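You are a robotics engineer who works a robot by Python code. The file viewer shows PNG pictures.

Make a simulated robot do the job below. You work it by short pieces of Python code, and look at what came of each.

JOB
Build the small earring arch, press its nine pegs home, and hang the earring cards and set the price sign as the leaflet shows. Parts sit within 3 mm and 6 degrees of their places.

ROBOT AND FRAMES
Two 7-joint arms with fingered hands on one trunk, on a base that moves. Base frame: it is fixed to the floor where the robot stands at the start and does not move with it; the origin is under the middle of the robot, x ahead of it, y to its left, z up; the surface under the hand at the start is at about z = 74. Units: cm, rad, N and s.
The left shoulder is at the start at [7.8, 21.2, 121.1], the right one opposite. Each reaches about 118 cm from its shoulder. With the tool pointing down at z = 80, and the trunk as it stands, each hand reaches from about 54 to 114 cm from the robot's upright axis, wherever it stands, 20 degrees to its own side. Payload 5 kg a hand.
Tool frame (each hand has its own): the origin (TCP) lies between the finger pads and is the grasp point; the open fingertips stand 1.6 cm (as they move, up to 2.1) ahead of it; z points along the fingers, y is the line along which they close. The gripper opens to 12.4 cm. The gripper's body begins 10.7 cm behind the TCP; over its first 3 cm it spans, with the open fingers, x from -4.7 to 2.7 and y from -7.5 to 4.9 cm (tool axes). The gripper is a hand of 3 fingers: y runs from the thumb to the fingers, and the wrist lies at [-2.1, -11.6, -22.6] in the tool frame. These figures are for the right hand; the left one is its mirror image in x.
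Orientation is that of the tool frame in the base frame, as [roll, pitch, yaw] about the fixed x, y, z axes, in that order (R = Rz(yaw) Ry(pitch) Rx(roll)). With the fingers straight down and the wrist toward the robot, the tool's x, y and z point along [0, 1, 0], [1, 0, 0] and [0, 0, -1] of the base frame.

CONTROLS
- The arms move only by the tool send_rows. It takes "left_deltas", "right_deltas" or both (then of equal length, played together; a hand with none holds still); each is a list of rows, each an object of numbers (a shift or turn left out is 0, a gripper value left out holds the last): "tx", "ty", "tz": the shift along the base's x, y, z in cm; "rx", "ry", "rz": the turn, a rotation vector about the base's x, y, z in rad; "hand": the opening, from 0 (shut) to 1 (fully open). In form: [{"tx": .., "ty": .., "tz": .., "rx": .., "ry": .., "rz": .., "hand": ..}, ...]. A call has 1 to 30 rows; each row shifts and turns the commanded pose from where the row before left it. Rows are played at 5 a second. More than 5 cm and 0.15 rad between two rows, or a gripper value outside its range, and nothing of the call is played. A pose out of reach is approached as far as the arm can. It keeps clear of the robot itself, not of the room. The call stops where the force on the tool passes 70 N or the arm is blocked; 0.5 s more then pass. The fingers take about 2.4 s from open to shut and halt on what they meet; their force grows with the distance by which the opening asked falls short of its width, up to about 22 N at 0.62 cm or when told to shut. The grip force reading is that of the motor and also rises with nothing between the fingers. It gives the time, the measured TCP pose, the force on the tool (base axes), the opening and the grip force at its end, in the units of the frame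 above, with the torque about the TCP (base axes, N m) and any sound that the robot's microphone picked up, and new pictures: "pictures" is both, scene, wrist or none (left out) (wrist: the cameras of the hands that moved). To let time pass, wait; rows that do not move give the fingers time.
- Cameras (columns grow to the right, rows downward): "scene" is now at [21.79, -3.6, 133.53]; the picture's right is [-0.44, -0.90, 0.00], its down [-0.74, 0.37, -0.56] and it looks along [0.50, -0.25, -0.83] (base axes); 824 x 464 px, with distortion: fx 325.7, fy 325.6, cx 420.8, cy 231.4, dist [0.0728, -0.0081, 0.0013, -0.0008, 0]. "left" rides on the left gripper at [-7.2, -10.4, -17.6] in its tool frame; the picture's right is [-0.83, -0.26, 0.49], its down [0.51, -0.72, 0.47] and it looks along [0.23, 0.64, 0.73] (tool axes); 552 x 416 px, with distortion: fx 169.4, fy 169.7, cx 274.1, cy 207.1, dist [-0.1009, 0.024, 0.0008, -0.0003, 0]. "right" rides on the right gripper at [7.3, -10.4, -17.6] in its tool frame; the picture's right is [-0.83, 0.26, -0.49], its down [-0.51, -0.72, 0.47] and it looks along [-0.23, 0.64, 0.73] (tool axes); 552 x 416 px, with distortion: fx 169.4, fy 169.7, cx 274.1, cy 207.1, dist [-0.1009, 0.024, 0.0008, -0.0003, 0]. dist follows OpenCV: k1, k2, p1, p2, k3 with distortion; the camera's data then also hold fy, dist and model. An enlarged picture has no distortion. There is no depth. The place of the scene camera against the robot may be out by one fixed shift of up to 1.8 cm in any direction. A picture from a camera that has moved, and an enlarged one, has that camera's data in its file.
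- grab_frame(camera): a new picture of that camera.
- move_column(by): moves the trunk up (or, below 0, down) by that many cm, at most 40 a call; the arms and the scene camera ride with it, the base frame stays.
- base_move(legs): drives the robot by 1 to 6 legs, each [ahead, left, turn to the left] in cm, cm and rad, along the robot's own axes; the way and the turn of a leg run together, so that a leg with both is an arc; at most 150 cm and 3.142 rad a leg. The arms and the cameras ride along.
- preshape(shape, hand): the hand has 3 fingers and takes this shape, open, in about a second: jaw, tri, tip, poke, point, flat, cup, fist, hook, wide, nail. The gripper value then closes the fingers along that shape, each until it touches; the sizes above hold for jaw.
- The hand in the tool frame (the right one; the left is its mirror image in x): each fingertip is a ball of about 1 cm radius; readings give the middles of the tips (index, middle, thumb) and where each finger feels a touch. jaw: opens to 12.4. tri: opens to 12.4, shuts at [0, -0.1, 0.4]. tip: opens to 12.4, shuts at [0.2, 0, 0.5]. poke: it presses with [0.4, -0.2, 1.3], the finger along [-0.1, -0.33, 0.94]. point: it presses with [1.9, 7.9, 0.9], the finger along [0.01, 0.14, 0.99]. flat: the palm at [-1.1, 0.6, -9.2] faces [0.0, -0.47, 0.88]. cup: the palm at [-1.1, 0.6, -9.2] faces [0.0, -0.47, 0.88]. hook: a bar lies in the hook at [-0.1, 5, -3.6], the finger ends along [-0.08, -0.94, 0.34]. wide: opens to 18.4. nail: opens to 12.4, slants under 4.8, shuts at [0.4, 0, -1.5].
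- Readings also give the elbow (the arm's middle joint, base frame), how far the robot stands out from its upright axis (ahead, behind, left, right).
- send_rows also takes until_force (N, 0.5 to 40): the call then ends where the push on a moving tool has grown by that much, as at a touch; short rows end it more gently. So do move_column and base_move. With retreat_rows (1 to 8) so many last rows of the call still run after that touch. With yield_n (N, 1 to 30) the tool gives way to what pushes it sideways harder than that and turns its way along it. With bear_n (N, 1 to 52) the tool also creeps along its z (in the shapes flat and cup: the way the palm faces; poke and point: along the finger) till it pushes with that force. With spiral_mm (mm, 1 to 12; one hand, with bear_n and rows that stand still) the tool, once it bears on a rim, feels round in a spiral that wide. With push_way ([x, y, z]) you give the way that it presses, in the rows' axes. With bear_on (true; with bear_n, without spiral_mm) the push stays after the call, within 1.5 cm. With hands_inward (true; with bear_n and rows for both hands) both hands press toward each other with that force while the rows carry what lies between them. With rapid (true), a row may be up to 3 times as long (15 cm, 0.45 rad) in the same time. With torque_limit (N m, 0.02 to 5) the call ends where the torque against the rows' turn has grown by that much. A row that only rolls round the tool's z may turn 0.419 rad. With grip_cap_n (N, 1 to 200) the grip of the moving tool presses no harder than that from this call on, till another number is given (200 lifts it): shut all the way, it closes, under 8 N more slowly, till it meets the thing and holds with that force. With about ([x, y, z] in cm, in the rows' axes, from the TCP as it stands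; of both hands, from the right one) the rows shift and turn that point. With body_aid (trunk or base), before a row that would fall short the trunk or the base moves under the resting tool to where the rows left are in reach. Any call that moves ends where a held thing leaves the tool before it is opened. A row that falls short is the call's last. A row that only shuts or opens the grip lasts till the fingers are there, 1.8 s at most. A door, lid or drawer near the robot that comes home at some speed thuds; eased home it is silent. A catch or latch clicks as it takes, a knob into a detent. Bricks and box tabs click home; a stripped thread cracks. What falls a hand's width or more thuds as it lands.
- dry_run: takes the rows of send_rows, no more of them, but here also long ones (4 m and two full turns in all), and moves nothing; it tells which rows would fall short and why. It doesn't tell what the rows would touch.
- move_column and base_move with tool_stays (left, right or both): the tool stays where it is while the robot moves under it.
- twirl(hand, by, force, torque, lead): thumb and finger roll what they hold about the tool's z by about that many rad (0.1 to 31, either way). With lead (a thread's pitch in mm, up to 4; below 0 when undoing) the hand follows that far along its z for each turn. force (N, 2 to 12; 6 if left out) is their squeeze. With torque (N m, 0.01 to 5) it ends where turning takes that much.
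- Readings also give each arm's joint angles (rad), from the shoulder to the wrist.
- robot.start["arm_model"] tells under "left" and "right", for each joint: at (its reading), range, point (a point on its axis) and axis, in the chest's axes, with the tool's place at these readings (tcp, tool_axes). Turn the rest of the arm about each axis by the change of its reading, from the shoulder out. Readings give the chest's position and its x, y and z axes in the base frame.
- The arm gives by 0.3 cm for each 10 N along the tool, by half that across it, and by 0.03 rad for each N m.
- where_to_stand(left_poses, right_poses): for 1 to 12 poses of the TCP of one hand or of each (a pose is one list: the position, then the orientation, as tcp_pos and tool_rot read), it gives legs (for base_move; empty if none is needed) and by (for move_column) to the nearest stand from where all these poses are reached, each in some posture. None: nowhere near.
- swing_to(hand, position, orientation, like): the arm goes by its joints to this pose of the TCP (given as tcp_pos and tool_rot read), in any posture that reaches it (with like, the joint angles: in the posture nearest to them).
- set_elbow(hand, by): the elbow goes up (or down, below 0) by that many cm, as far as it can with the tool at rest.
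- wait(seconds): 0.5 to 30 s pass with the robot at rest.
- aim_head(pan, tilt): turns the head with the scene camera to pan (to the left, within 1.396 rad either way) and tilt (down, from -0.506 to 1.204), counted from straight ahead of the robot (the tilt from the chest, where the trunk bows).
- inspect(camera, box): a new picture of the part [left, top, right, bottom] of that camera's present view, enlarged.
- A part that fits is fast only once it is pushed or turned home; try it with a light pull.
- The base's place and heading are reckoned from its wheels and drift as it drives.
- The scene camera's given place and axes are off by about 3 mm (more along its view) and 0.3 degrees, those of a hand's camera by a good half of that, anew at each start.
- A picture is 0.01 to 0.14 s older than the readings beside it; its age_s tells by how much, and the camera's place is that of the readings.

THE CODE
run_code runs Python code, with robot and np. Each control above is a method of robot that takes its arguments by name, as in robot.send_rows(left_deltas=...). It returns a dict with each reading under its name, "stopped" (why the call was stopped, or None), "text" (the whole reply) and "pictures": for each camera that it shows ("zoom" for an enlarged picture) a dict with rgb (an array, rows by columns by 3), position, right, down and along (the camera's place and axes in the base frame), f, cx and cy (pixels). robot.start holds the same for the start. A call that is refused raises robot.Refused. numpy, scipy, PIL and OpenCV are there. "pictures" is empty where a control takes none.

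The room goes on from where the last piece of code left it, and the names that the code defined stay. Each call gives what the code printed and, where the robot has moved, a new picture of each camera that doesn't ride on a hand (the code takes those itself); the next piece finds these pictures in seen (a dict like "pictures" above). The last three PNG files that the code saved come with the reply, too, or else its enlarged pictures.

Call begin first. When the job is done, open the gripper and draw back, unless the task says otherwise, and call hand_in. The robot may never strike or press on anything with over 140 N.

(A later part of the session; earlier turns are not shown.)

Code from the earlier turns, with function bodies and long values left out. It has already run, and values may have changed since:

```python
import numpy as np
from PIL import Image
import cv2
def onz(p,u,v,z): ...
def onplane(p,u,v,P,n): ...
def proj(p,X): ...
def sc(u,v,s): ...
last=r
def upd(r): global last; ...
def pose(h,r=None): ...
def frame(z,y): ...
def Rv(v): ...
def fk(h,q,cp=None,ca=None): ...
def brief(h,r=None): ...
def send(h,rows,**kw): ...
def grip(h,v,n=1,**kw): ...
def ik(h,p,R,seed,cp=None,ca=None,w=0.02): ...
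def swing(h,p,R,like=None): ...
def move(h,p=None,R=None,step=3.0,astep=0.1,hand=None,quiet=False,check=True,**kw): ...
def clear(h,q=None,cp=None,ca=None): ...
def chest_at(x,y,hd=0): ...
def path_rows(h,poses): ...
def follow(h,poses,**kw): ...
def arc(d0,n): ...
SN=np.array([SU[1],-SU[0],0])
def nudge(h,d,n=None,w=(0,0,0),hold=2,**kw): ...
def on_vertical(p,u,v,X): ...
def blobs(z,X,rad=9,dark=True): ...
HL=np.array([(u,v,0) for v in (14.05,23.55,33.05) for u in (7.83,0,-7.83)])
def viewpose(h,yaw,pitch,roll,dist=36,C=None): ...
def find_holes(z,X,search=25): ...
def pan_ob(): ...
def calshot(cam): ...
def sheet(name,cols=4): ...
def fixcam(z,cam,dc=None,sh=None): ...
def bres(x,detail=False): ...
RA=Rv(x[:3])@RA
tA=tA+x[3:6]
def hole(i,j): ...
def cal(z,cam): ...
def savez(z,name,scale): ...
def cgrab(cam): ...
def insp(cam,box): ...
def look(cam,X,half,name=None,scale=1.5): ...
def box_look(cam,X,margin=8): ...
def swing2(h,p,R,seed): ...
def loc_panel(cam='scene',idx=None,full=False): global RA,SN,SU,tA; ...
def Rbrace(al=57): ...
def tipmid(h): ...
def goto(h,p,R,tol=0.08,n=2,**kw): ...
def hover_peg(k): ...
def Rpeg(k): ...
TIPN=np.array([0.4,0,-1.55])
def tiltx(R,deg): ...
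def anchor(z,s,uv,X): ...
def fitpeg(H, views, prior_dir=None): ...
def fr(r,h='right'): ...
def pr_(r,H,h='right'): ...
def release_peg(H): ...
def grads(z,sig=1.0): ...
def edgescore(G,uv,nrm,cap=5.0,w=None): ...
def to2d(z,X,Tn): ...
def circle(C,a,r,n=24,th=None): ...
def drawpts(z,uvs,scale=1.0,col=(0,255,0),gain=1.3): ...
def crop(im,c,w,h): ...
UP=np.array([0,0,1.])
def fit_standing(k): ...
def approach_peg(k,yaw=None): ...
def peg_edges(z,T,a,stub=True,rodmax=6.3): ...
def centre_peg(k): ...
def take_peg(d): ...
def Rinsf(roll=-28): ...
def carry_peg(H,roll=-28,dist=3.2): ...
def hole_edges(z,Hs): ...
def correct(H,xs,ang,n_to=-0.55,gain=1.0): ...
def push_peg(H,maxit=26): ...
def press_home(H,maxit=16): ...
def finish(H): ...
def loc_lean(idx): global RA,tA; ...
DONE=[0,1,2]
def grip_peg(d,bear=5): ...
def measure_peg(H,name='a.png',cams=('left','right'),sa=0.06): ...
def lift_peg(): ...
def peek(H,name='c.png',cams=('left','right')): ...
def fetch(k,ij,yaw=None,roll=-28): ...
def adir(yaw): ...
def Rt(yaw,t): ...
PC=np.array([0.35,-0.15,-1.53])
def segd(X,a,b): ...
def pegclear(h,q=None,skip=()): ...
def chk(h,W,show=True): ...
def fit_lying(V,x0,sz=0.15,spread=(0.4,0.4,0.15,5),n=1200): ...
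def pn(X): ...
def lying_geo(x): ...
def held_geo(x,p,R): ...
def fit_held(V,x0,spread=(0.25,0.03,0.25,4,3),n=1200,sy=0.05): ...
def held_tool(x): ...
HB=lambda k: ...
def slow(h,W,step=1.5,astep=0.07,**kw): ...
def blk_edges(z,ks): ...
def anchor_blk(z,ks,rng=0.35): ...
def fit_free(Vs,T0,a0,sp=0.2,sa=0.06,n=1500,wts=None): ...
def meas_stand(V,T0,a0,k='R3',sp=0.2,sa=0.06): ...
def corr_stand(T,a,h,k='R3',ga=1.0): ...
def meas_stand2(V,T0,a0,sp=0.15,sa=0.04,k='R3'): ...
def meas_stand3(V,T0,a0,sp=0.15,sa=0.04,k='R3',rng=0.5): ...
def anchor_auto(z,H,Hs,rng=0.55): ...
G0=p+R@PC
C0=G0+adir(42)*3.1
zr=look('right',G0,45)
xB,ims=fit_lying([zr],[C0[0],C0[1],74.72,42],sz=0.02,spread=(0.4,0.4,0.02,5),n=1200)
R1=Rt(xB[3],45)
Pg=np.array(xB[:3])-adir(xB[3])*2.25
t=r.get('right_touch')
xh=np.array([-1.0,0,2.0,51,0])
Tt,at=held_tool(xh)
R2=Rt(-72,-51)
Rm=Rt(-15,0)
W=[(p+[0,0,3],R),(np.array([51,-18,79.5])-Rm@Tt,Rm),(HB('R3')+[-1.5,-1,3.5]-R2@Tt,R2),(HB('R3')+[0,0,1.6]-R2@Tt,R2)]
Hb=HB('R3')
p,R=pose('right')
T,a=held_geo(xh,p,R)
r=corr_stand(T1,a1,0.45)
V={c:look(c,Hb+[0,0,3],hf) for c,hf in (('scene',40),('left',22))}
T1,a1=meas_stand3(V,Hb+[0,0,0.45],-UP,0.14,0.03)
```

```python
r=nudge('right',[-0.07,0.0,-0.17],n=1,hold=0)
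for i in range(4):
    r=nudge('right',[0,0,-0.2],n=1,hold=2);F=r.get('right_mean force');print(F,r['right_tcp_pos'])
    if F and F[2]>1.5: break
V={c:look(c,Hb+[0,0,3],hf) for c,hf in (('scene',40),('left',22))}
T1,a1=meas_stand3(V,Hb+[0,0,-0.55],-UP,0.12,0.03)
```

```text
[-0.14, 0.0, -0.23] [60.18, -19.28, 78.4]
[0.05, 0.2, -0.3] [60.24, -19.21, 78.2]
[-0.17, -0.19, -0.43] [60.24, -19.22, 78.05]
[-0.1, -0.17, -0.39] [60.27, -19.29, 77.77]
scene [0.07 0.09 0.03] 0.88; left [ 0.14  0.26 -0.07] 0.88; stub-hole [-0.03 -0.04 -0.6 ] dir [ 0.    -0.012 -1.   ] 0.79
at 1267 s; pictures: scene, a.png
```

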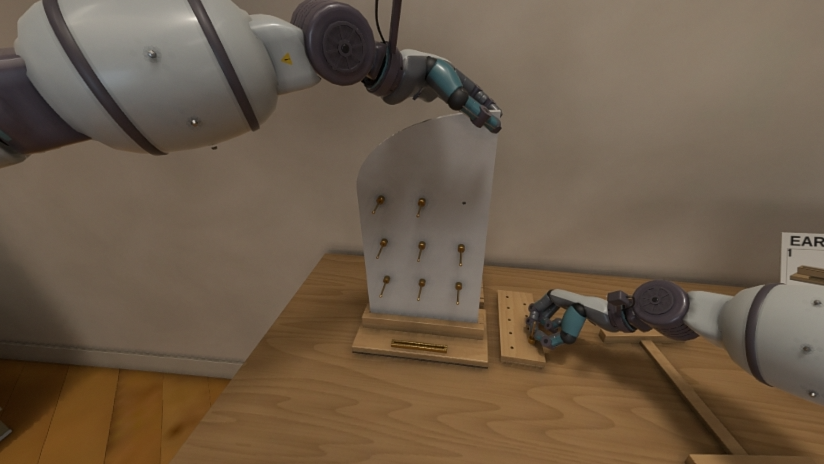

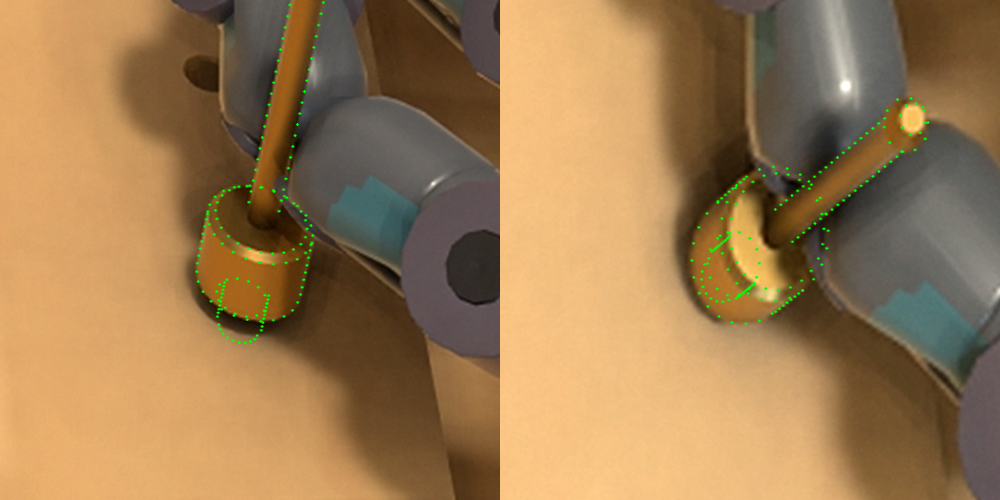

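```python
nudge('right',[0,0,-0.15],n=1,hold=1);r=send('right',[{'hand':0.08},{},{},{'hand':0.18},{}])
nudge('right',[1.0,-3.2,1.5],n=4,hold=0);nudge('right',[0,-1,8],n=4,hold=0)
Rk=tiltx(Rpeg('R3'),-4.5);W=[(np.array([60,-22,90]),Rk)];slow('right',W,3,0.12)
d,im=approach_peg('R3');assert np.linalg.norm(d)<0.35
nudge('right',d,n=1,hold=2);d,im=centre_peg('R3');nudge('right',d*0.6,n=1,hold=1)
r=send('right',[{'tz':-0.25}]*10,until_force=2.5);brief('right')
r=send('right',[{'hand':0.135},{}]);
for i in range(3):
    r=send('right',[{}]*4,bear_n=6);print(r['right_tcp_pos'],r.get('right_mean force'),r.get('right_touch'),r['right_fingertips'])
    if r['right_mean force'][2]>5: break
zs=look('scene',Hb+[0,0,1],25,'a.png',1.0)
```

```text
R p[ 60.14 -22.15  89.71] rot[ 3.064 -0.001  2.548] F[-0.2, 0.6, 0.5] M[-0.03, -0.01, 0.02] op2.08 gf0.0 q[ 2.12  1.02 -1.73  1.61  1.95 -0.78 -0.59]
(8.2, 'pip')
R p[ 60.56 -19.16  86.4 ] rot[ 3.064 -0.002  2.539] F[-0.5, 0.4, -0.1] M[0.03, -0.03, -0.02] op2.08 gf0.1 q[ 2.08  0.97 -1.76  1.61  1.9  -0.7  -0.54]
fit R3 [-0.09 -0.09] score 0.36
offset in tool [-0.3  -0.01 -0.  ]
fit R3 [ 0.   -0.11] score 0.4
offset in tool [-0.05  0.11  0.  ]
R p[ 60.73 -19.33  75.76] rot[3.062 0.004 2.543] F[1.5, -0.2, 1.3] M[0.02, 0.02, -0.01] op2.1 gf0.1 q[ 1.95  0.93 -1.78  1.53  1.92 -0.58 -0.65] STOP:stopped in row 8 (right hand): the force on the tool changed by as much as was asked; the commanded pose now lies on the row's line, as far along as the tool got right_touch:[None, None, [0.3, -2.29, -0.57]]
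[60.54, -19.36, 75.81] [-0.51, -0.91, 4.26] [None, None, [0.32, -2.06, -0.67]] [[0.51, 1.78, -1.48], [-1.31, -0.38, -5.71], [0.28, -1.88, -1.7]]
[60.71, -19.27, 75.75] [-0.96, -1.04, 6.61] [None, None, [0.3, -2.0, -0.63]] [[0.51, 1.78, -1.48], [-1.31, -0.38, -5.71], [0.27, -2.01, -1.64]]
at 1288 s; pictures: scene, a.png
```

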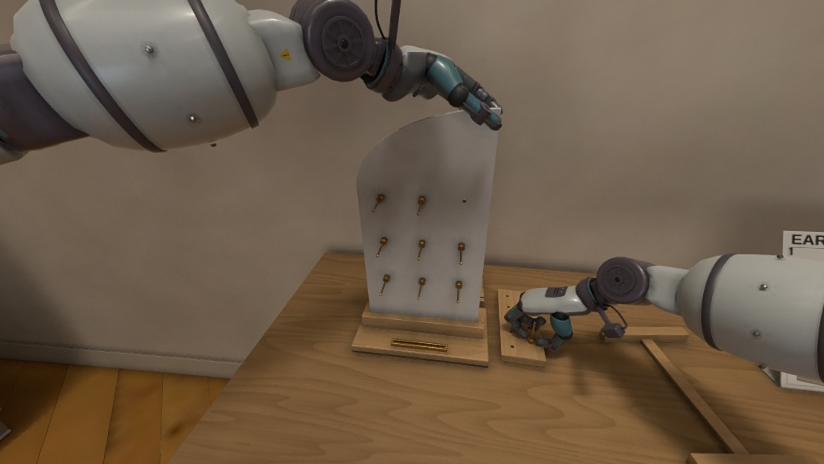

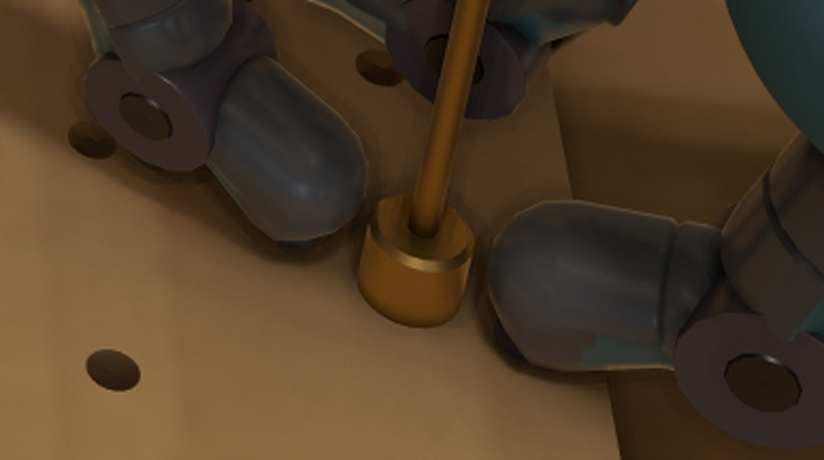

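```python
p,R=pose('right');w=R[:,0]*np.radians(2.2);c=p+R@np.array([0.3,-2.0,-0.63]);pn_=c+Rv(w)@(p-c)
r=nudge('right',pn_-p,w=w,n=2,hold=0)
r=send('right',[{}]*4,bear_n=6);print(r['right_tcp_pos'],r.get('right_mean force'),r.get('right_touch'))
r=send('right',[{'hand':0.0},{},{},{},{}],bear_n=6,grip_cap_n=5);brief('right')
r=nudge('right',[0,0,0.65],n=3);print(r['right_opening'],r.get('right_touch'),r['right_fingertips'])
r=nudge('right',[0,0,0.3],n=1,hold=1)
for i in range(3):
    r=upd(robot.wait(seconds=1.5));print(r['right_opening'],r['right_grip_force'],r.get('right_touch'),r['right_fingertips'][0],r['right_fingertips'][2])
zs=look('scene',Hb+[0,0,1.5],25,'a.png',1.0)
p,R=pose('right');zr=look('right',p+R@TIPN-[0,0,-1],30)
xh,ims=fit_held([zr],[0.1,0,0.35,0,0],spread=(0.15,0.04,0.15,3,3),n=700);Image.fromarray(ims[0]).save('b.png')
```

```text
[60.66, -19.29, 75.68] [-0.71, 0.83, 5.59] [None, None, [0.33, -1.89, -0.61]]
R p[ 60.77 -19.34  75.6 ] rot[3.102 0.003 2.544] F[-0.4, -0.3, 4.7] M[-0.02, 0.02, -0.01] op1.05 gf5.0 q[ 1.97  0.91 -1.79  1.52  1.88 -0.61 -0.61] right_touch:[[0.81, 0.65, -1.13], None, [0.45, -1.19, -1.26]]
0.89 [[0.69, 0.64, -1.47], None, [0.6, -0.74, -1.65]] [[0.47, 1.46, -1.41], [-1.27, -0.5, -6.62], [0.33, -1.6, -1.66]]
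0.94 2.9 [[0.69, 0.62, -1.51], None, [0.58, -0.82, -1.57]] [0.47, 1.46, -1.41] [0.33, -1.6, -1.66]
0.94 2.9 [[0.72, 0.66, -1.46], None, [0.6, -0.8, -1.69]] [0.47, 1.46, -1.41] [0.33, -1.6, -1.66]
0.94 3.2 [[0.73, 0.67, -1.51], None, [0.55, -0.75, -1.66]] [0.47, 1.46, -1.41] [0.33, -1.6, -1.66]
held [ 0.39  0.01  0.24 -0.52  0.49] score 0.39 collar [-24.49   1.04  -0.79] dir [-0.044 -0.999 -0.032]
at 1297 s; pictures: scene, a.png, b.png
```

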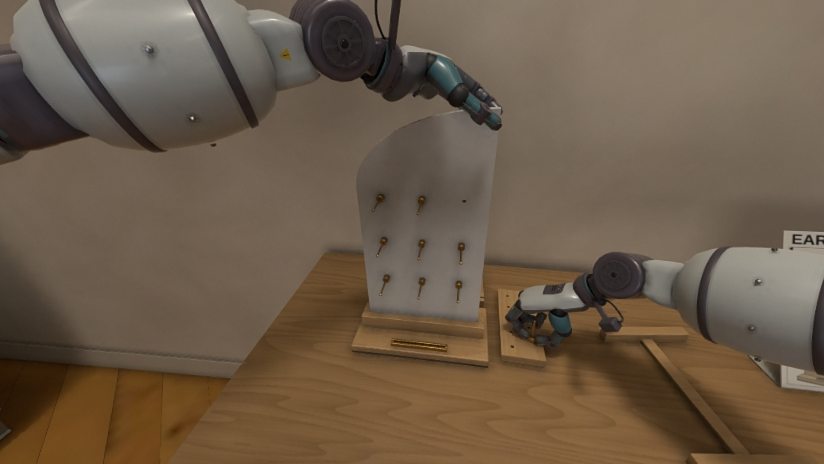

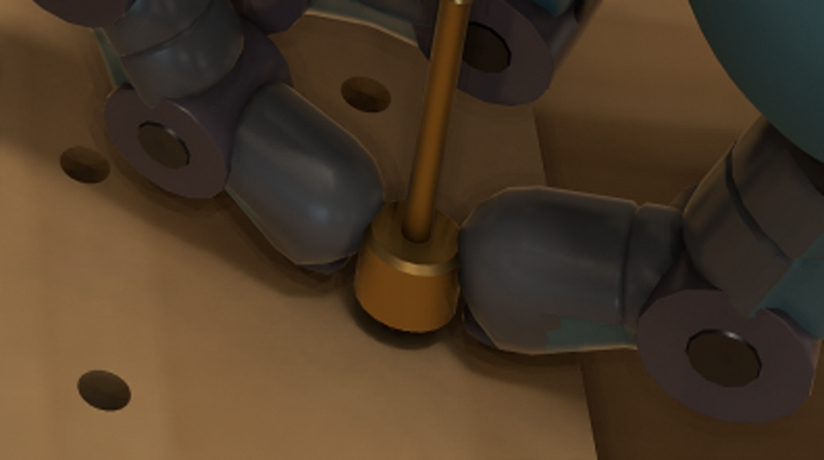

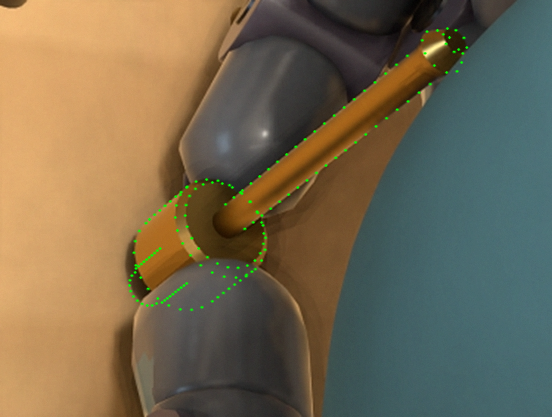

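```python
r=nudge('right',[0,0,-0.5],n=2,hold=1)
r=send('right',[{'hand':0.135},{},{}])
p,R=pose('right');d=R[:,0]*0.27;d[2]=0
r=nudge('right',d+[0,0,0.1],n=2,hold=1)
r=send('right',[{'tz':-0.15}]*4,until_force=2.5)
for i in range(3):
    r=send('right',[{}]*4,bear_n=6);print(r['right_tcp_pos'],r.get('right_mean force'),r.get('right_touch'))
    if r['right_mean force'][2]>5: break
r=send('right',[{'hand':0.0},{},{},{},{}],bear_n=6,grip_cap_n=5);brief('right')
r=nudge('right',[0,0,0.65],n=3);print(r['right_opening'],r.get('right_touch'),r['right_fingertips'])
r=nudge('right',[0,0,0.35],n=1,hold=1)
for i in range(2):
    r=upd(robot.wait(seconds=1.5));print(r['right_opening'],r['right_grip_force'],r.get('right_touch'),r['right_fingertips'][0],r['right_fingertips'][2])
zs=look('scene',Hb+[0,0,1.5],25,'a.png',1.0)
p,R=pose('right');zr=look('right',p+R@TIPN-[0,0,-1],30)
xh,ims=fit_held([zr],[0.1,0,0.35,0,0],spread=(0.15,0.04,0.15,3,3),n=700);Image.fromarray(ims[0]).save('b.png')
```

```text
[60.53, -19.21, 75.72] [-0.25, -0.17, 4.76] [[0.96, 1.32, -0.46], None, [0.22, -2.01, -0.55]]
[60.53, -19.23, 75.75] [-0.7, -1.25, 5.88] [[0.93, 1.3, -0.46], None, [0.28, -1.84, -0.61]]
R p[ 60.41 -19.23  75.61] rot[3.101 0.002 2.541] F[-0.5, -0.3, 5.6] M[0.0, 0.05, -0.02] op1.16 gf5.3 q[ 1.96  0.92 -1.78  1.53  1.87 -0.61 -0.6 ] right_touch:[[0.82, 0.78, -1.02], None, [0.34, -1.21, -1.08]]
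0.96 [[0.63, 0.65, -1.46], None, [0.41, -0.78, -1.61]] [[0.57, 1.43, -1.37], [-1.2, -0.32, -6.9], [0.28, -1.59, -1.73]]
0.97 4.9 [[0.58, 0.7, -1.41], None, [0.47, -0.7, -1.62]] [0.66, 1.37, -1.38] [0.28, -1.59, -1.73]
0.98 5.2 [[0.59, 0.61, -1.57], None, [0.29, -0.67, -1.57]] [0.58, 1.34, -1.43] [0.28, -1.59, -1.73]
held [ 0.28  0.01 -0.18  0.03  3.7 ] score 0.31 collar [-24.53   1.53  -0.91] dir [ 0.008 -1.    -0.005]
at 1310 s; pictures: scene, a.png, b.png
```

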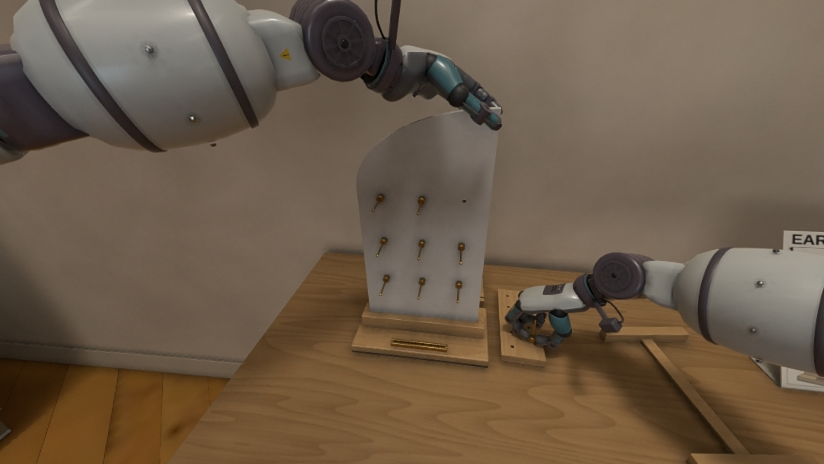

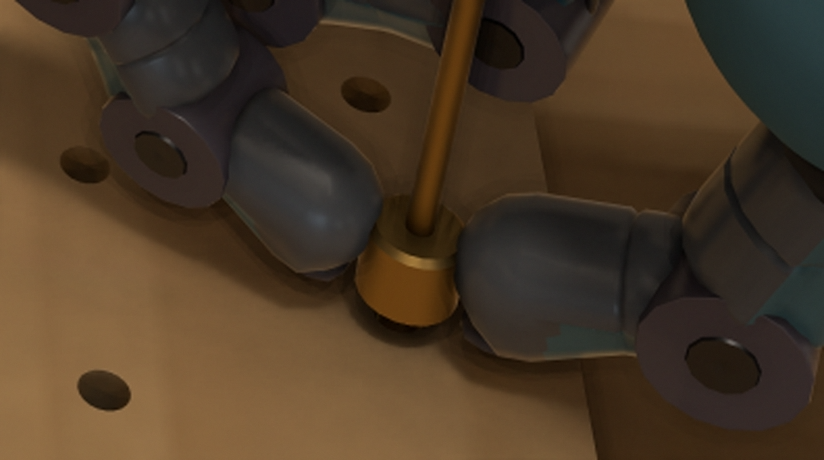

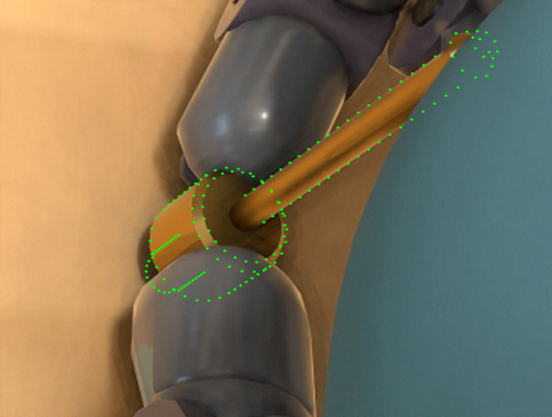

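```python
H=hole(2,2)
r=nudge('right',[0,0,0.6],n=2,hold=3);print(r['right_opening']);assert r['right_opening']>0.88
r=nudge('right',[0,0,7.5],n=7);print(r['right_opening']);assert r['right_opening']>0.85
carry_peg(H,-28);brief('right')
xs,ang=measure_peg(H);correct(H,xs,ang,-0.8);xs,ang=measure_peg(H,sa=0.03);brief('right')
```

```text
0.91
0.91
R p[ 53.65  -1.34 109.78] rot[-1.651  1.082 -1.71 ] F[-0.7, 0.4, -1.0] M[-0.02, -0.04, -0.02] op0.93 gf4.8 q[ 2.19  0.91 -1.66  2.34  0.38 -0.9  -0.57] right_touch:[[0.58, 0.7, -1.42], None, [0.41, -0.73, -1.57]]
R p[ 60.83  -2.03 109.71] rot[-1.651  1.082 -1.71 ] F[0.0, 0.6, -0.4] M[-0.02, -0.01, 0.02] op0.93 gf5.3 q[ 2.16  0.87 -1.66  2.15  0.4  -0.77 -0.63] right_touch:[[0.64, 0.68, -1.49], None, [0.42, -0.75, -1.63]]
left [-0.08  0.21 -0.08] 0.73; right [-0.05  0.09  0.  ] 0.76; 
stub u,v,n [ 0.04 -0.01 -1.44] dir [ 1.1 -1.8] score 0.6
left [-0.07  0.21 -0.08] 0.71; right [-0.04  0.09 -0.11] 0.49; 
stub u,v,n [ 0.08 -0.03 -0.88] dir [ 0.5 -0.2] score 0.6
R p[ 61.55  -2.05 109.77] rot[-1.6    1.087 -1.675] F[1.3, -0.5, 0.5] M[0.04, 0.02, 0.0] op0.93 gf5.2 q[ 2.14  0.87 -1.65  2.14  0.36 -0.77 -0.62] right_touch:[[0.61, 0.7, -1.49], None, [0.46, -0.69, -1.49]]
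at 1321 s; pictures: scene, a.png
```

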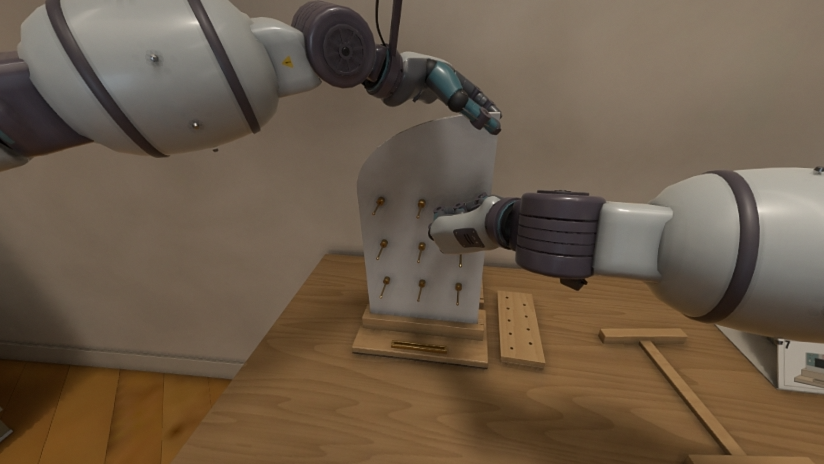

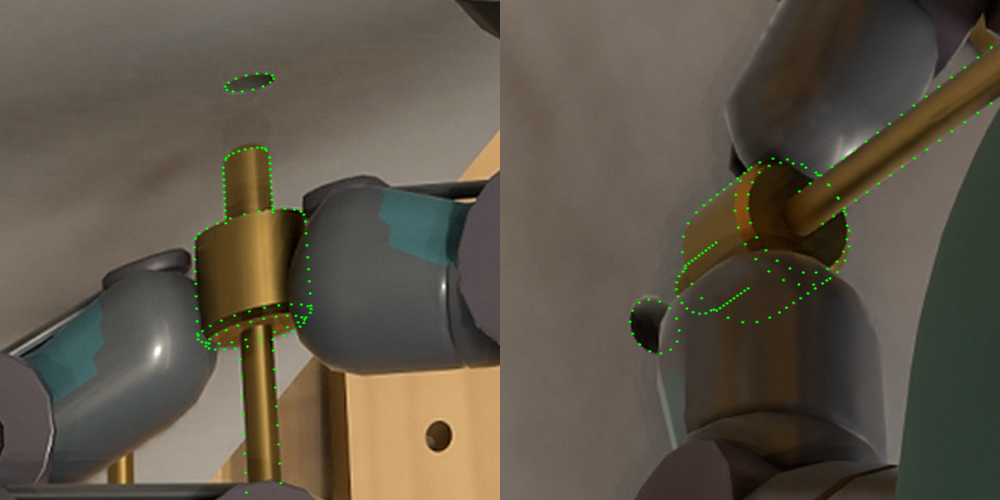

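```python
correct(H,xs,ang*0,-0.35); print(push_peg(H)); peek(H);brief('right');brief('left')
```

```text
[(-2.09, -0.3), (-1.85, 0.1), (-1.52, 0.1), (-1.56, -0.5), (-1.34, 0.0), (-1.19, -0.5), (-1.0, 0.0), (-0.91, -0.6), (-0.91, -1.4), (-0.75, -2.3)]
contact
R p[ 63.38  -2.49 109.64] rot[-1.598  1.084 -1.671] F[-2.5, -0.8, 0.3] M[-0.04, 0.01, -0.02] op0.95 gf4.9 q[ 2.17  0.86 -1.67  2.1   0.37 -0.73 -0.63] right_touch:[[0.61, 0.73, -1.51], None, [0.42, -0.69, -1.6]]
L p[ 62.25  -5.89 124.04] rot[3.132 0.997 1.427] F[1.6, 0.2, 0.0] M[0.03, 0.02, 0.0] op4.35 gf0.0 q[ 2.28  0.64 -1.47  1.66 -1.55  0.64 -1.8 ] left_touch:[[-0.93, 2.31, 0.5], [1.64, 2.32, 0.52], None]
at 1329 s; pictures: scene, c.png
```

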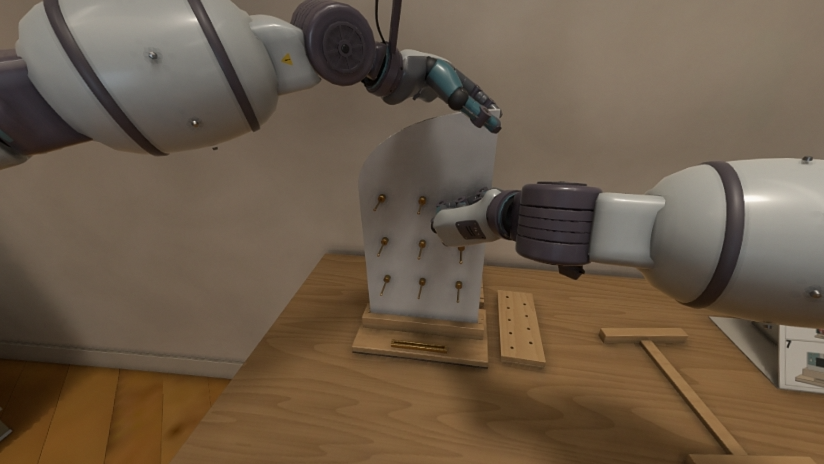

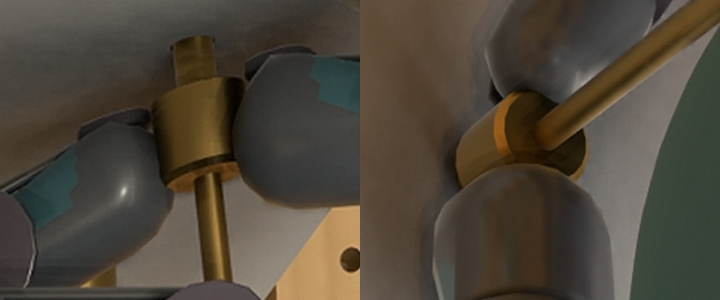

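```python
finish(H); DONE.append(8)
r=grip('right',0.18,1);brief('right')
p,R=pose('right');W=[(p+[-6,-3,0],R),(np.array([48,-24,100]),Rt(-7,50))];chk('right',W);slow('right',W,4,0.12)
X=HL@RA.T+tA;z=box_look('scene',np.vstack([X,X-SN*6]),12);savez(z,'a.png',1.2)
z=box_look('left',np.vstack([X[[1,2,4,5,7,8]],X[[1,2,4,5,7,8]]-SN*4]),8);savez(z,'b.png',1.8)
```

```text
heard snap
[(-0.52, -3.5, 2.3), (-0.4, -4.3, 2.9), (-0.23, -6.4, 4.2), (-0.32, -6.8, 4.4), (-0.19, -8.0, 5.8), (-0.08, -10.9, 6.7), (0.22, -9.1, 5.9)]
unloaded [-0.06 -0.11 -0.16] [ 0.9  0.1 -0.5]
back [-0.05 -0.01 -7.67] [-0.1 -0.3 -0. ] None
R p[ 56.52  -1.52 109.65] rot[-1.592  1.081 -1.67 ] F[0.2, -0.3, 1.0] M[-0.01, -0.03, -0.01] op2.24 gf0.1 q[ 2.15  0.89 -1.66  2.27  0.32 -0.87 -0.57]
[ 2.15  1.01 -1.66  2.42  0.3  -0.91 -0.56] 0.0 {'panel': (9.9, 'pip'), 'pegs': (4.2, 'pip', 7)}
[ 2.15  1.47 -1.73  2.23  1.38 -0.34 -0.85] 0.0 {'pegs': (7.9, 'pip', 8)}
R p[ 47.9  -24.   100.08] rot[2.901 0.856 2.823] F[0.5, -0.4, 0.3] M[0.01, 0.02, 0.02] op2.19 gf0.1 q[ 2.1   1.48 -1.68  2.24  1.35 -0.34 -0.82]
at 1350 s; pictures: scene, a.png, b.png
```

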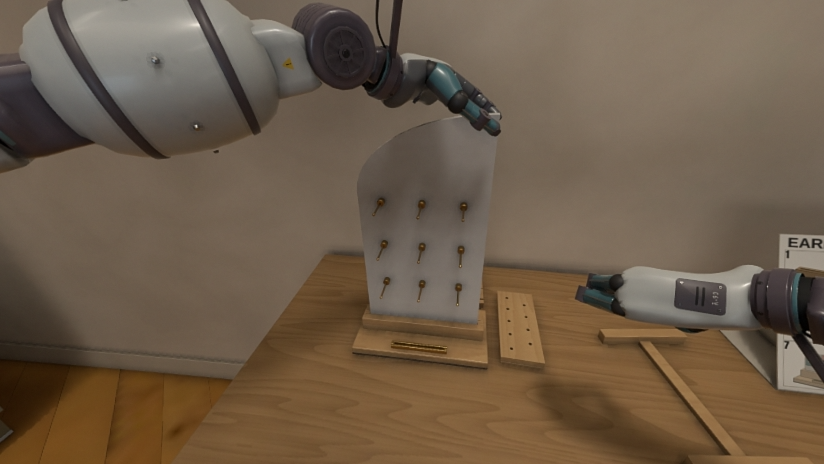

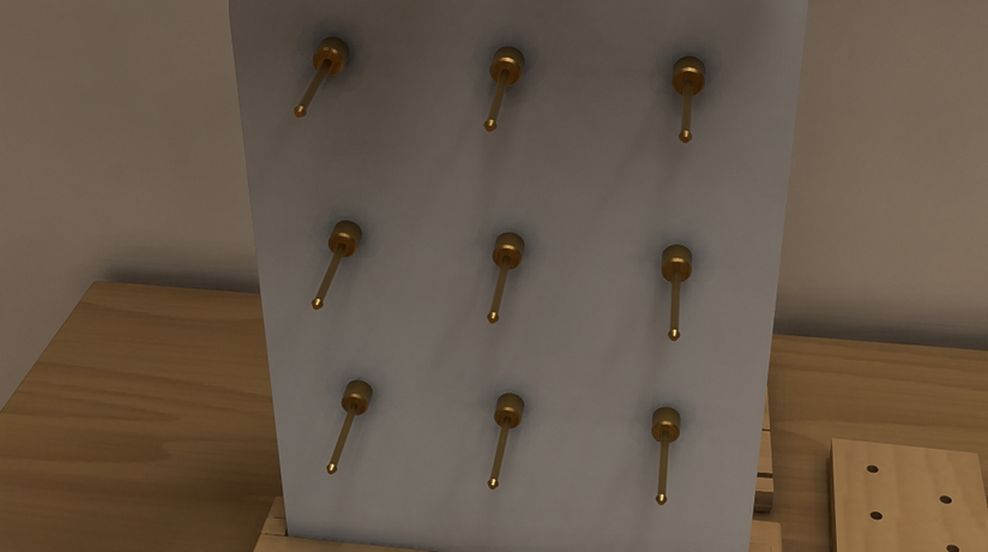

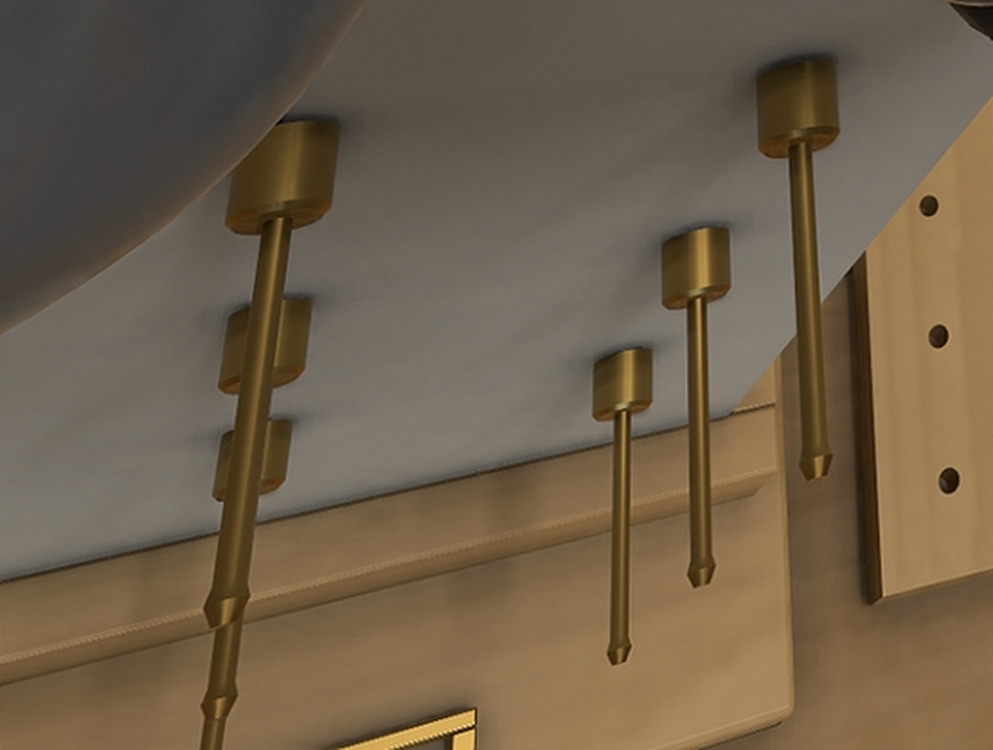

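```python
def panel_fit(cam='scene',show=None):
    X=HL@RA.T+tA;z=box_look(cam,np.vstack([X,X-SN*6.2]),12);return z
z0=panel_fit()
p,R=pose('left')
r=move('left',tA+RA@[-4.0,45.2,1.05],R,step=1.0,until_force=3)
r=send('left',[{'hand':0.1},{},{'hand':0.0},{},{}],grip_cap_n=200);brief('left')
log=[]
for i in range(14):
    r=nudge('left',[0,0,-0.15],n=1,hold=2);F=r.get('left_mean force',r['left_wrist_force']);log.append((r['left_tcp_pos'][2],F[2],r.get('heard')))
    if F[2]>22: break
print(log);z1=panel_fit()
for i in range(14):
    r=nudge('left',[0,0,0.15],n=1,hold=2);F=r.get('left_mean force',r['left_wrist_force'])
    if F[2]<1: break
brief('left');r=send('left',[{'hand':0.15},{},{'hand':0.35},{},{}]);z2=panel_fit()
def cmp(zs,name):
    Image.fromarray(np.hstack([crop(drawpts(z,[proj(z,[hole(0,2),hole(0,2)-RA[:,2]*6.06,hole(1,2),hole(1,2)-RA[:,2]*6.06])],1.3),proj(z,[hole(0,2)+[0,0,3]])[0]*1.3,300,480) for z in zs])).save(name)
cmp([z0,z1,z2],'a.png')
```

```text
L p[ 64.18   1.15 121.43] rot[3.132 0.998 1.426] F[-0.2, 0.2, 0.1] M[-0.04, -0.01, -0.04] op4.41 gf0.2 q[ 2.19  0.74 -1.42  1.66 -1.45  0.65 -1.99]
L p[ 64.17   1.15 121.44] rot[3.134 0.996 1.426] F[-0.9, -0.9, 2.4] M[-0.09, -0.02, 0.07] op1.08 gf22.4 q[ 2.19  0.74 -1.42  1.66 -1.45  0.65 -1.99] left_touch:[[-0.77, 0.57, 0.49], [1.62, 0.63, 0.44], [-0.05, -0.67, 0.24]]
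[(121.57, 3.22, None), (121.55, 5.72, None), (121.53, 7.34, None), (121.51, 8.85, None), (121.48, 10.61, None), (121.38, 13.36, None), (121.19, 12.9, None), (121.12, 13.21, None), (121.15, 13.13, None), (120.84, 13.05, None), (120.66, 12.54, None), (120.57, 12.67, None), (120.41, 12.84, None), (120.27, 12.49, None)]
L p[ 63.89   1.17 120.28] rot[3.139 0.996 1.435] F[-0.2, 0.3, -0.7] M[0.01, 0.11, 0.07] op1.13 gf22.1 q[ 2.18  0.74 -1.44  1.66 -1.46  0.63 -1.99] left_touch:[[-0.87, 0.62, 0.4], [1.63, 0.59, 0.41], [0.04, -0.62, 0.16]]
at 1372 s; pictures: scene, a.png
```

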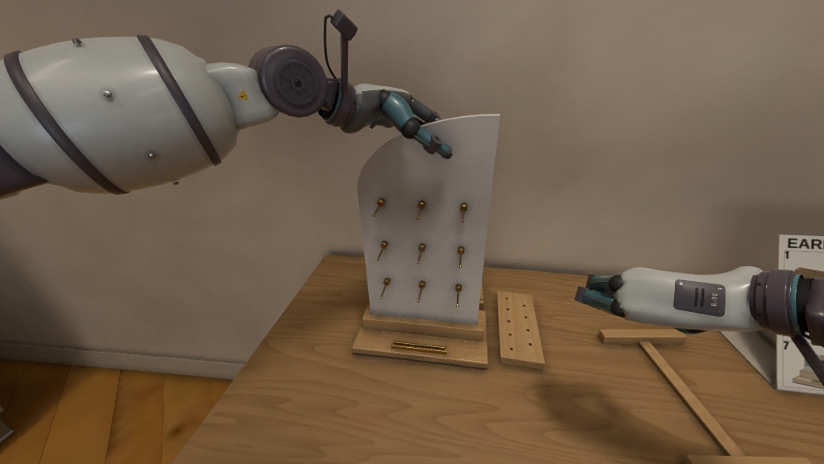

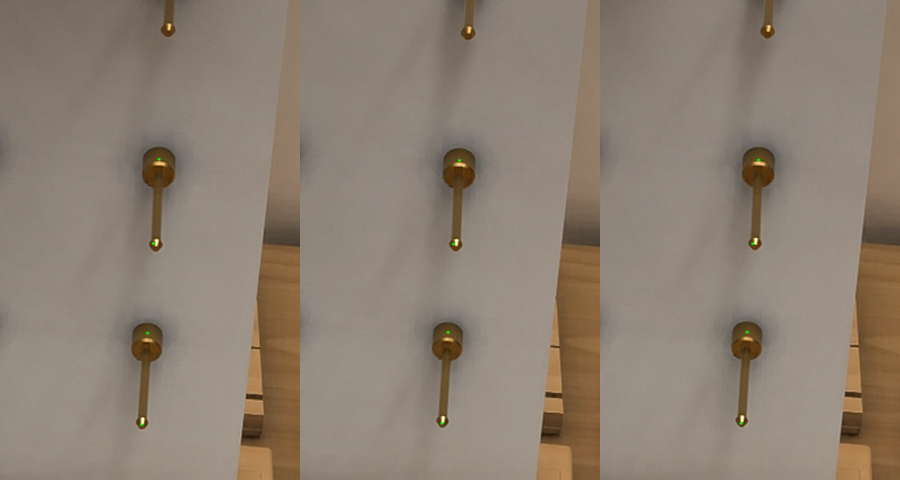

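```python
p,R=pose('left')
W=[(p+RA@[3,9,0],R),(np.array([55,30,128]),R),(np.array([50,42,120]),R)];chk('left',W);slow('left',W,4,0.12)
def RL_(yaw,t):
    a=adir(yaw);t=np.radians(t);return frame(a*np.sin(t)-UP*np.cos(t),-adir(yaw+90))
Rc=RL_(-7,45)
q,e=ik('left',np.array([55,42,105.]),Rc,[1.7,0.9,-1.6,2.1,0.14,-0.6,0.2]);print(q.round(2),e,clear('left',q))
q0=np.array(last['left_joint angles'])
for s in np.linspace(0,1,6):
    qq=q0+(q-q0)*s;print(fk('left',qq)[0].round(0),clear('left',qq)['panel'])
```

```text
[ 2.26  0.75 -1.36  1.59 -1.33  0.76 -2.06] 0.0 {'panel': (1.1, 'knuck')}
[ 2.15  1.21 -1.22  1.73 -1.01  0.93 -2.44] 0.0 {'panel': (4.0, 'pip')}
[ 2.    1.44 -1.22  1.74 -0.79  0.94 -2.77] 0.0 {}
L p[ 50.3   42.1  120.01] rot[3.131 0.997 1.424] F[0.5, -0.5, -0.3] M[0.01, 0.01, -0.01] op4.23 gf0.0 q[ 1.9   1.43 -1.12  1.73 -0.81  0.95 -2.77]
[ 1.64  1.36 -0.99  1.87  2.01 -0.87 -1.63] 2.7400946101304662e-05 {'leaf': (100.7, 'pip'), 'wall': (46.8, 'pip'), 'table': (31.7, 'pip'), 'panel': (21.6, 'pip')}
[ 50.  42. 120.] (26.6, 'pip')
[ 54.  40. 133.] (25.6, 'pip')
[ 61.  47. 139.] (29.7, 'pip')
[ 67.  54. 131.] (30.9, 'pip')
[ 66.  52. 116.] (26.5, 'pip')
[ 55.  42. 105.] (21.6, 'pip')
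at 1376 s; pictures: scene
```

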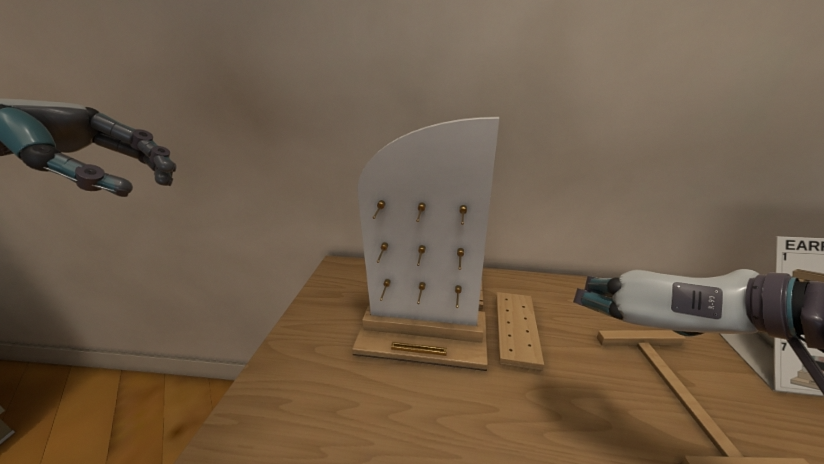

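```python
swing('left',np.array([55,42,105.]),Rc,q)
W=[(np.array([74,34,98]),RL_(-25,45))];chk('left',W);slow('left',W,4,0.12)
RK0=np.array([82,2,78.])
z=cgrab('left');savez(z,'a.png',2);zk1=box_look('left',np.array([[72,-12,74],[72,16,74],[94,16,83],[94,-12,83],[72,16,83]]),6);savez(zk1,'b.png',2)
```

```text
L p[ 54.93  42.05 105.13] rot[-3.141 -0.784 -0.121] F[0.1, 0.9, 0.4] M[-0.02, 0.01, 0.01] op4.26 gf0.2 q[ 1.59  1.36 -0.94  1.87  2.   -0.87 -1.62]
[ 1.72  0.81 -0.98  1.17  2.04 -1.22 -2.1 ] 0.0 {'panel': (10.6, 'pip')}
L p[74.19 34.01 97.69] rot[ 3.135 -0.785 -0.433] F[-0.3, 0.5, 0.0] M[-0.03, 0.02, -0.01] op4.26 gf0.1 q[ 1.73  0.81 -0.96  1.17  2.02 -1.23 -2.09]
at 1383 s; pictures: scene, a.png, b.png
```

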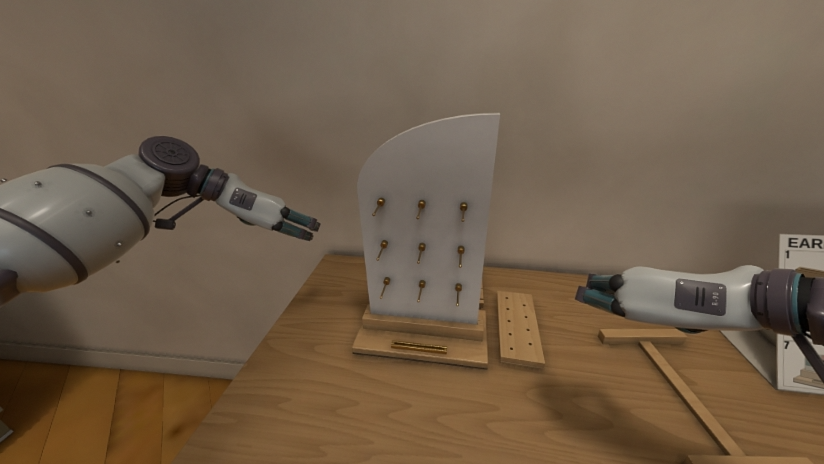

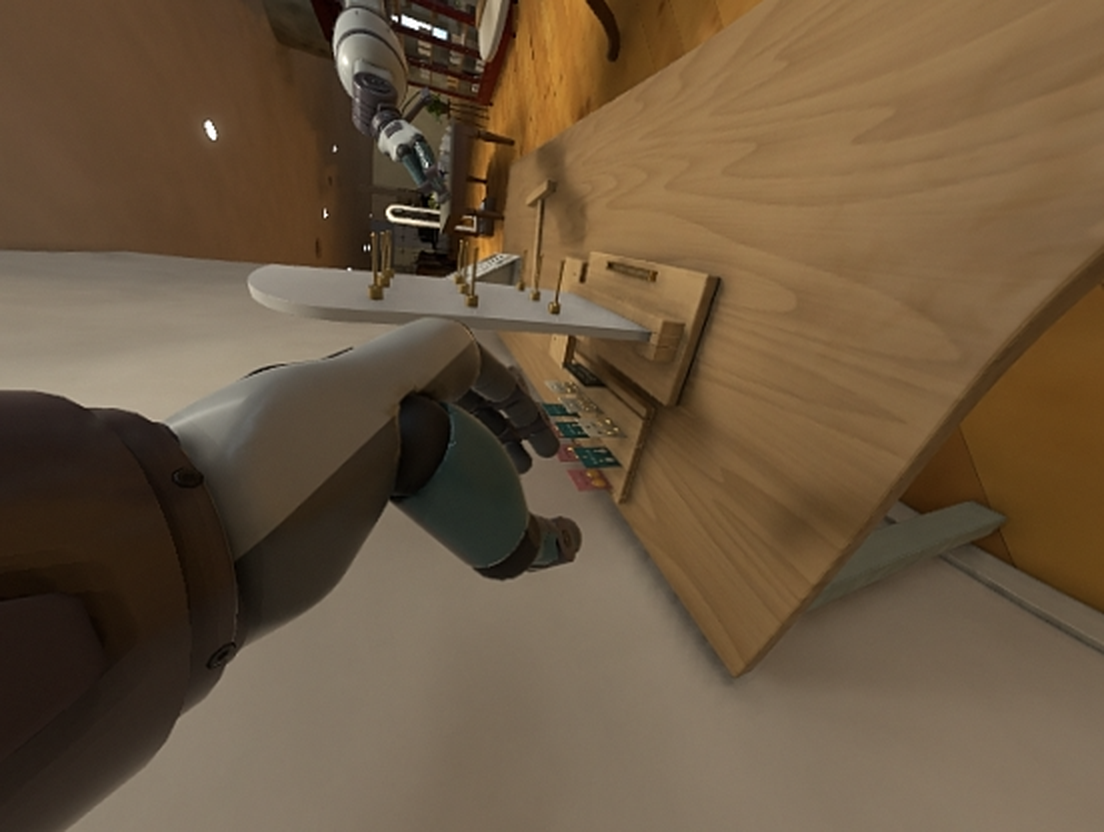

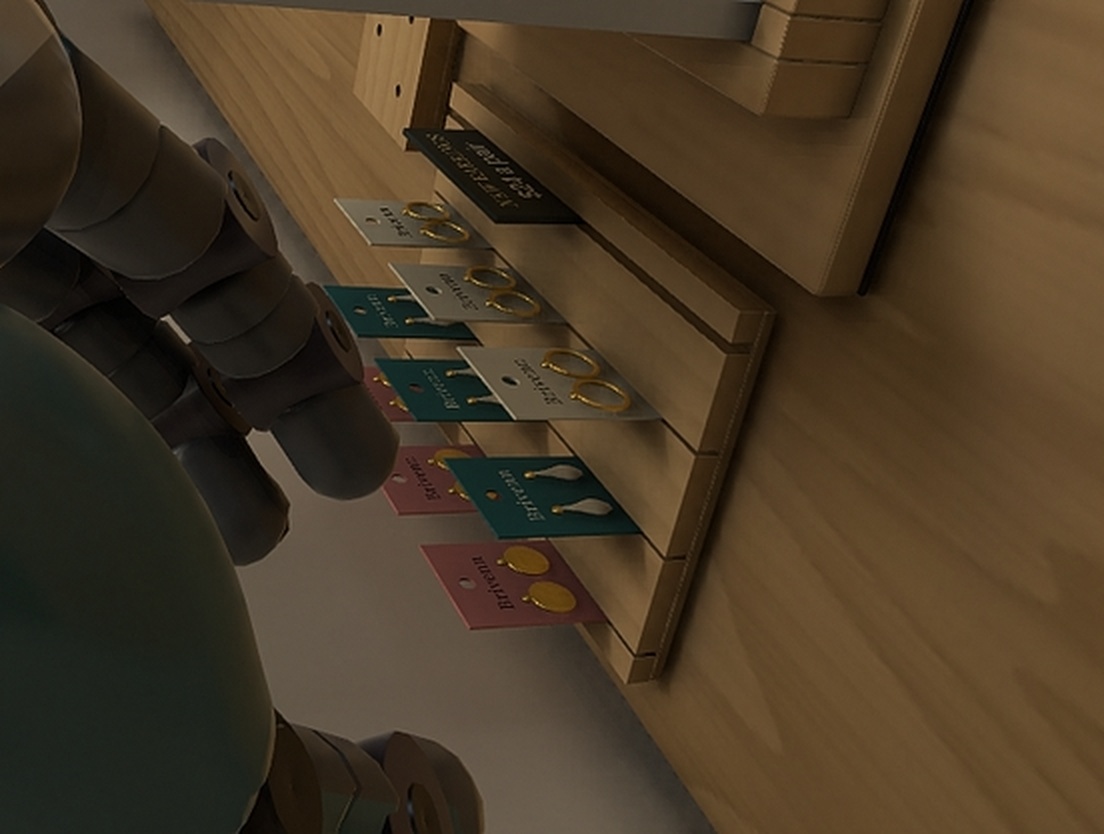

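```python
zk=zk1
FLb=onz(zk,*sc(775,313,2),74);BLb=onz(zk,*sc(657,680,2),74);print(FLb,BLb)
rn=(BLb-FLb)/np.linalg.norm(BLb-FLb);ru=np.array([-rn[1],rn[0],0]);print('yaw',np.degrees(np.arctan2(rn[1],rn[0])))
for uv in [(740,312),(628,681),(728,344),(724,352),(697,454),(664,559),(637,653)]:
    X=onplane(zk,*sc(*uv,2),FLb,ru);print(uv,X.round(2),((X-FLb)@rn).round(2))
zt=onplane(zk,*sc(740,312,2),FLb,ru)[2]
X=onz(zk,*sc(455,85,2),zt);print('front right top',X.round(2),(X-FLb)@ru,(X-FLb)@rn)
for nm,uv in dict(footBL=(865,293)).items(): X=onz(zk,*sc(*uv,2),74);print(nm,X.round(2),(X-FLb)@ru,(X-FLb)@rn)
z=cgrab('left')
for uv in [(735,677),(1100,225)]: X=onz(z,*sc(*uv,2),74);print('table',X.round(1),(X-FLb)@ru,(X-FLb)@rn)
```

```text
[76.386 14.761 74.   ] [93.108 12.862 74.   ]
yaw -6.479573634590319
(740, 312) [76.32 14.77 75.51] -0.07
(628, 681) [92.95 12.88 75.42] 16.67
(728, 344) [77.58 14.63 75.6 ] 1.2
(724, 352) [77.89 14.59 75.67] 1.52
(697, 454) [82.15 14.11 75.48] 5.8
(664, 559) [86.89 13.57 75.5 ] 10.57
(637, 653) [91.51 13.04 75.41] 15.22
front right top [ 73.44 -10.68  75.51] -25.60853225476024 -0.06017151036380179
footBL [74.24 18.7  74.  ] 3.671890525660224 -2.5814915628204482
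table [98.8 38.1 74. ] 25.72757959779465 19.609456594706025
table [56.2 43.1 74. ] 25.864404931893418 -23.243679849015955
at 1383 s; pictures: none, as the robot has not moved
```

```python
RACK0=dict(FL=FLb.copy(),rn=rn.copy(),ru=ru.copy(),tA=tA.copy(),RA=RA.copy())
def rk(X): v=np.array(X)-FLb;return np.array([v@ru,v@rn,X[2]]).round(2)
for nm,d,pts in [('cream',5.8,[(458,347),(517,420),(511,381),(664,420),(389,264),(427,322),(432,290),(334,199),(370,245),(372,221)]),('teal',10.55,[(446,458),(500,537),(491,495),(644,534)]),('pink',15.25,[(420,546),(470,629),(467,583),(608,623)]),('sign',1.35,[(405,128),(497,222),(582,223)])]:
    print(nm,[rk(onplane(zk,*sc(*uv,2),FLb+rn*d,rn)).tolist() for uv in pts])
PT=np.array([1.9,7.9,0.0])  # index ball centre in 'point' (to be read)
def Rpush(lean=10): return frame(-UP*np.cos(np.radians(lean))+ru*np.sin(np.radians(lean)),ru)
for bx,by in [(-2,-12),(-2,-20)]:
    cp,ca=chest_at(bx,by,-0.01);q=np.array(last['right_joint angles'])
    for u in (-29,-14,0):
        P_=FLb+rn*8.3+ru*u+UP*1.1;Rp=Rpush();q,e=ik('right',P_-Rp@PT,Rp,q,cp,ca);print(bx,by,u,q.round(2),round(e,3),clear('right',q,cp,ca))
```

```text
cream [[-8.67, 5.8, 81.47], [-2.94, 5.8, 81.52], [-5.79, 5.8, 80.41], [-2.41, 5.8, 75.43], [-16.68, 5.8, 81.49], [-10.91, 5.8, 81.94], [-13.94, 5.8, 80.46], [-24.47, 5.8, 81.57], [-18.8, 5.8, 81.66], [-21.67, 5.8, 80.51]]
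teal [[-7.74, 10.55, 81.47], [-2.18, 10.55, 81.54], [-4.92, 10.55, 80.67], [-1.6, 10.55, 75.46]]
pink [[-8.04, 15.25, 81.66], [-2.5, 15.25, 81.7], [-5.3, 15.25, 80.6], [-1.94, 15.25, 75.65]]
sign [[-22.75, 1.35, 79.13], [-11.18, 1.35, 79.5], [-11.16, 1.35, 75.49]]
-2 -12 -29 [ 1.71  0.6  -1.43  1.15  2.09 -0.96 -1.24] 0.0 {'leaf': (9.2, 'fore24'), 'wall': (3.3, 'fore0'), 'table': (2.3, 'pip'), 'panel': (20.5, 'pip')}
-2 -12 -14 [ 1.75  0.37 -1.48  1.06  2.03 -0.87 -1.12] 0.0 {'leaf': (18.9, 'fore36'), 'wall': (3.5, 'fore0'), 'table': (2.3, 'pip'), 'panel': (15.6, 'cam')}
-2 -12 0 [ 1.77  0.1  -1.49  0.82  2.01 -0.85 -1.08] 0.0 {'leaf': (27.4, 'upper'), 'wall': (3.6, 'fore0'), 'table': (2.3, 'pip'), 'panel': (8.2, 'fore18')}
-2 -20 -29 [ 1.74  0.5  -1.48  1.16  2.06 -0.88 -1.15] 0.0 {'leaf': (6.5, 'fore27'), 'wall': (3.3, 'fore0'), 'table': (2.3, 'pip'), 'panel': (20.5, 'pip')}
-2 -20 -14 [ 1.77  0.25 -1.52  0.99  2.02 -0.82 -1.06] 0.0 {'leaf': (16.6, 'upper'), 'wall': (3.5, 'fore0'), 'table': (2.3, 'pip'), 'panel': (15.6, 'cam')}
-2 -20 0 [ 1.78 -0.08 -1.5   0.62  2.04 -0.85 -1.11] 0.0 {'leaf': (28.2, 'upper'), 'wall': (3.6, 'fore0'), 'table': (2.3, 'pip'), 'panel': (7.9, 'fore18')}
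at 1383 s; pictures: none, as the robot has not moved
```

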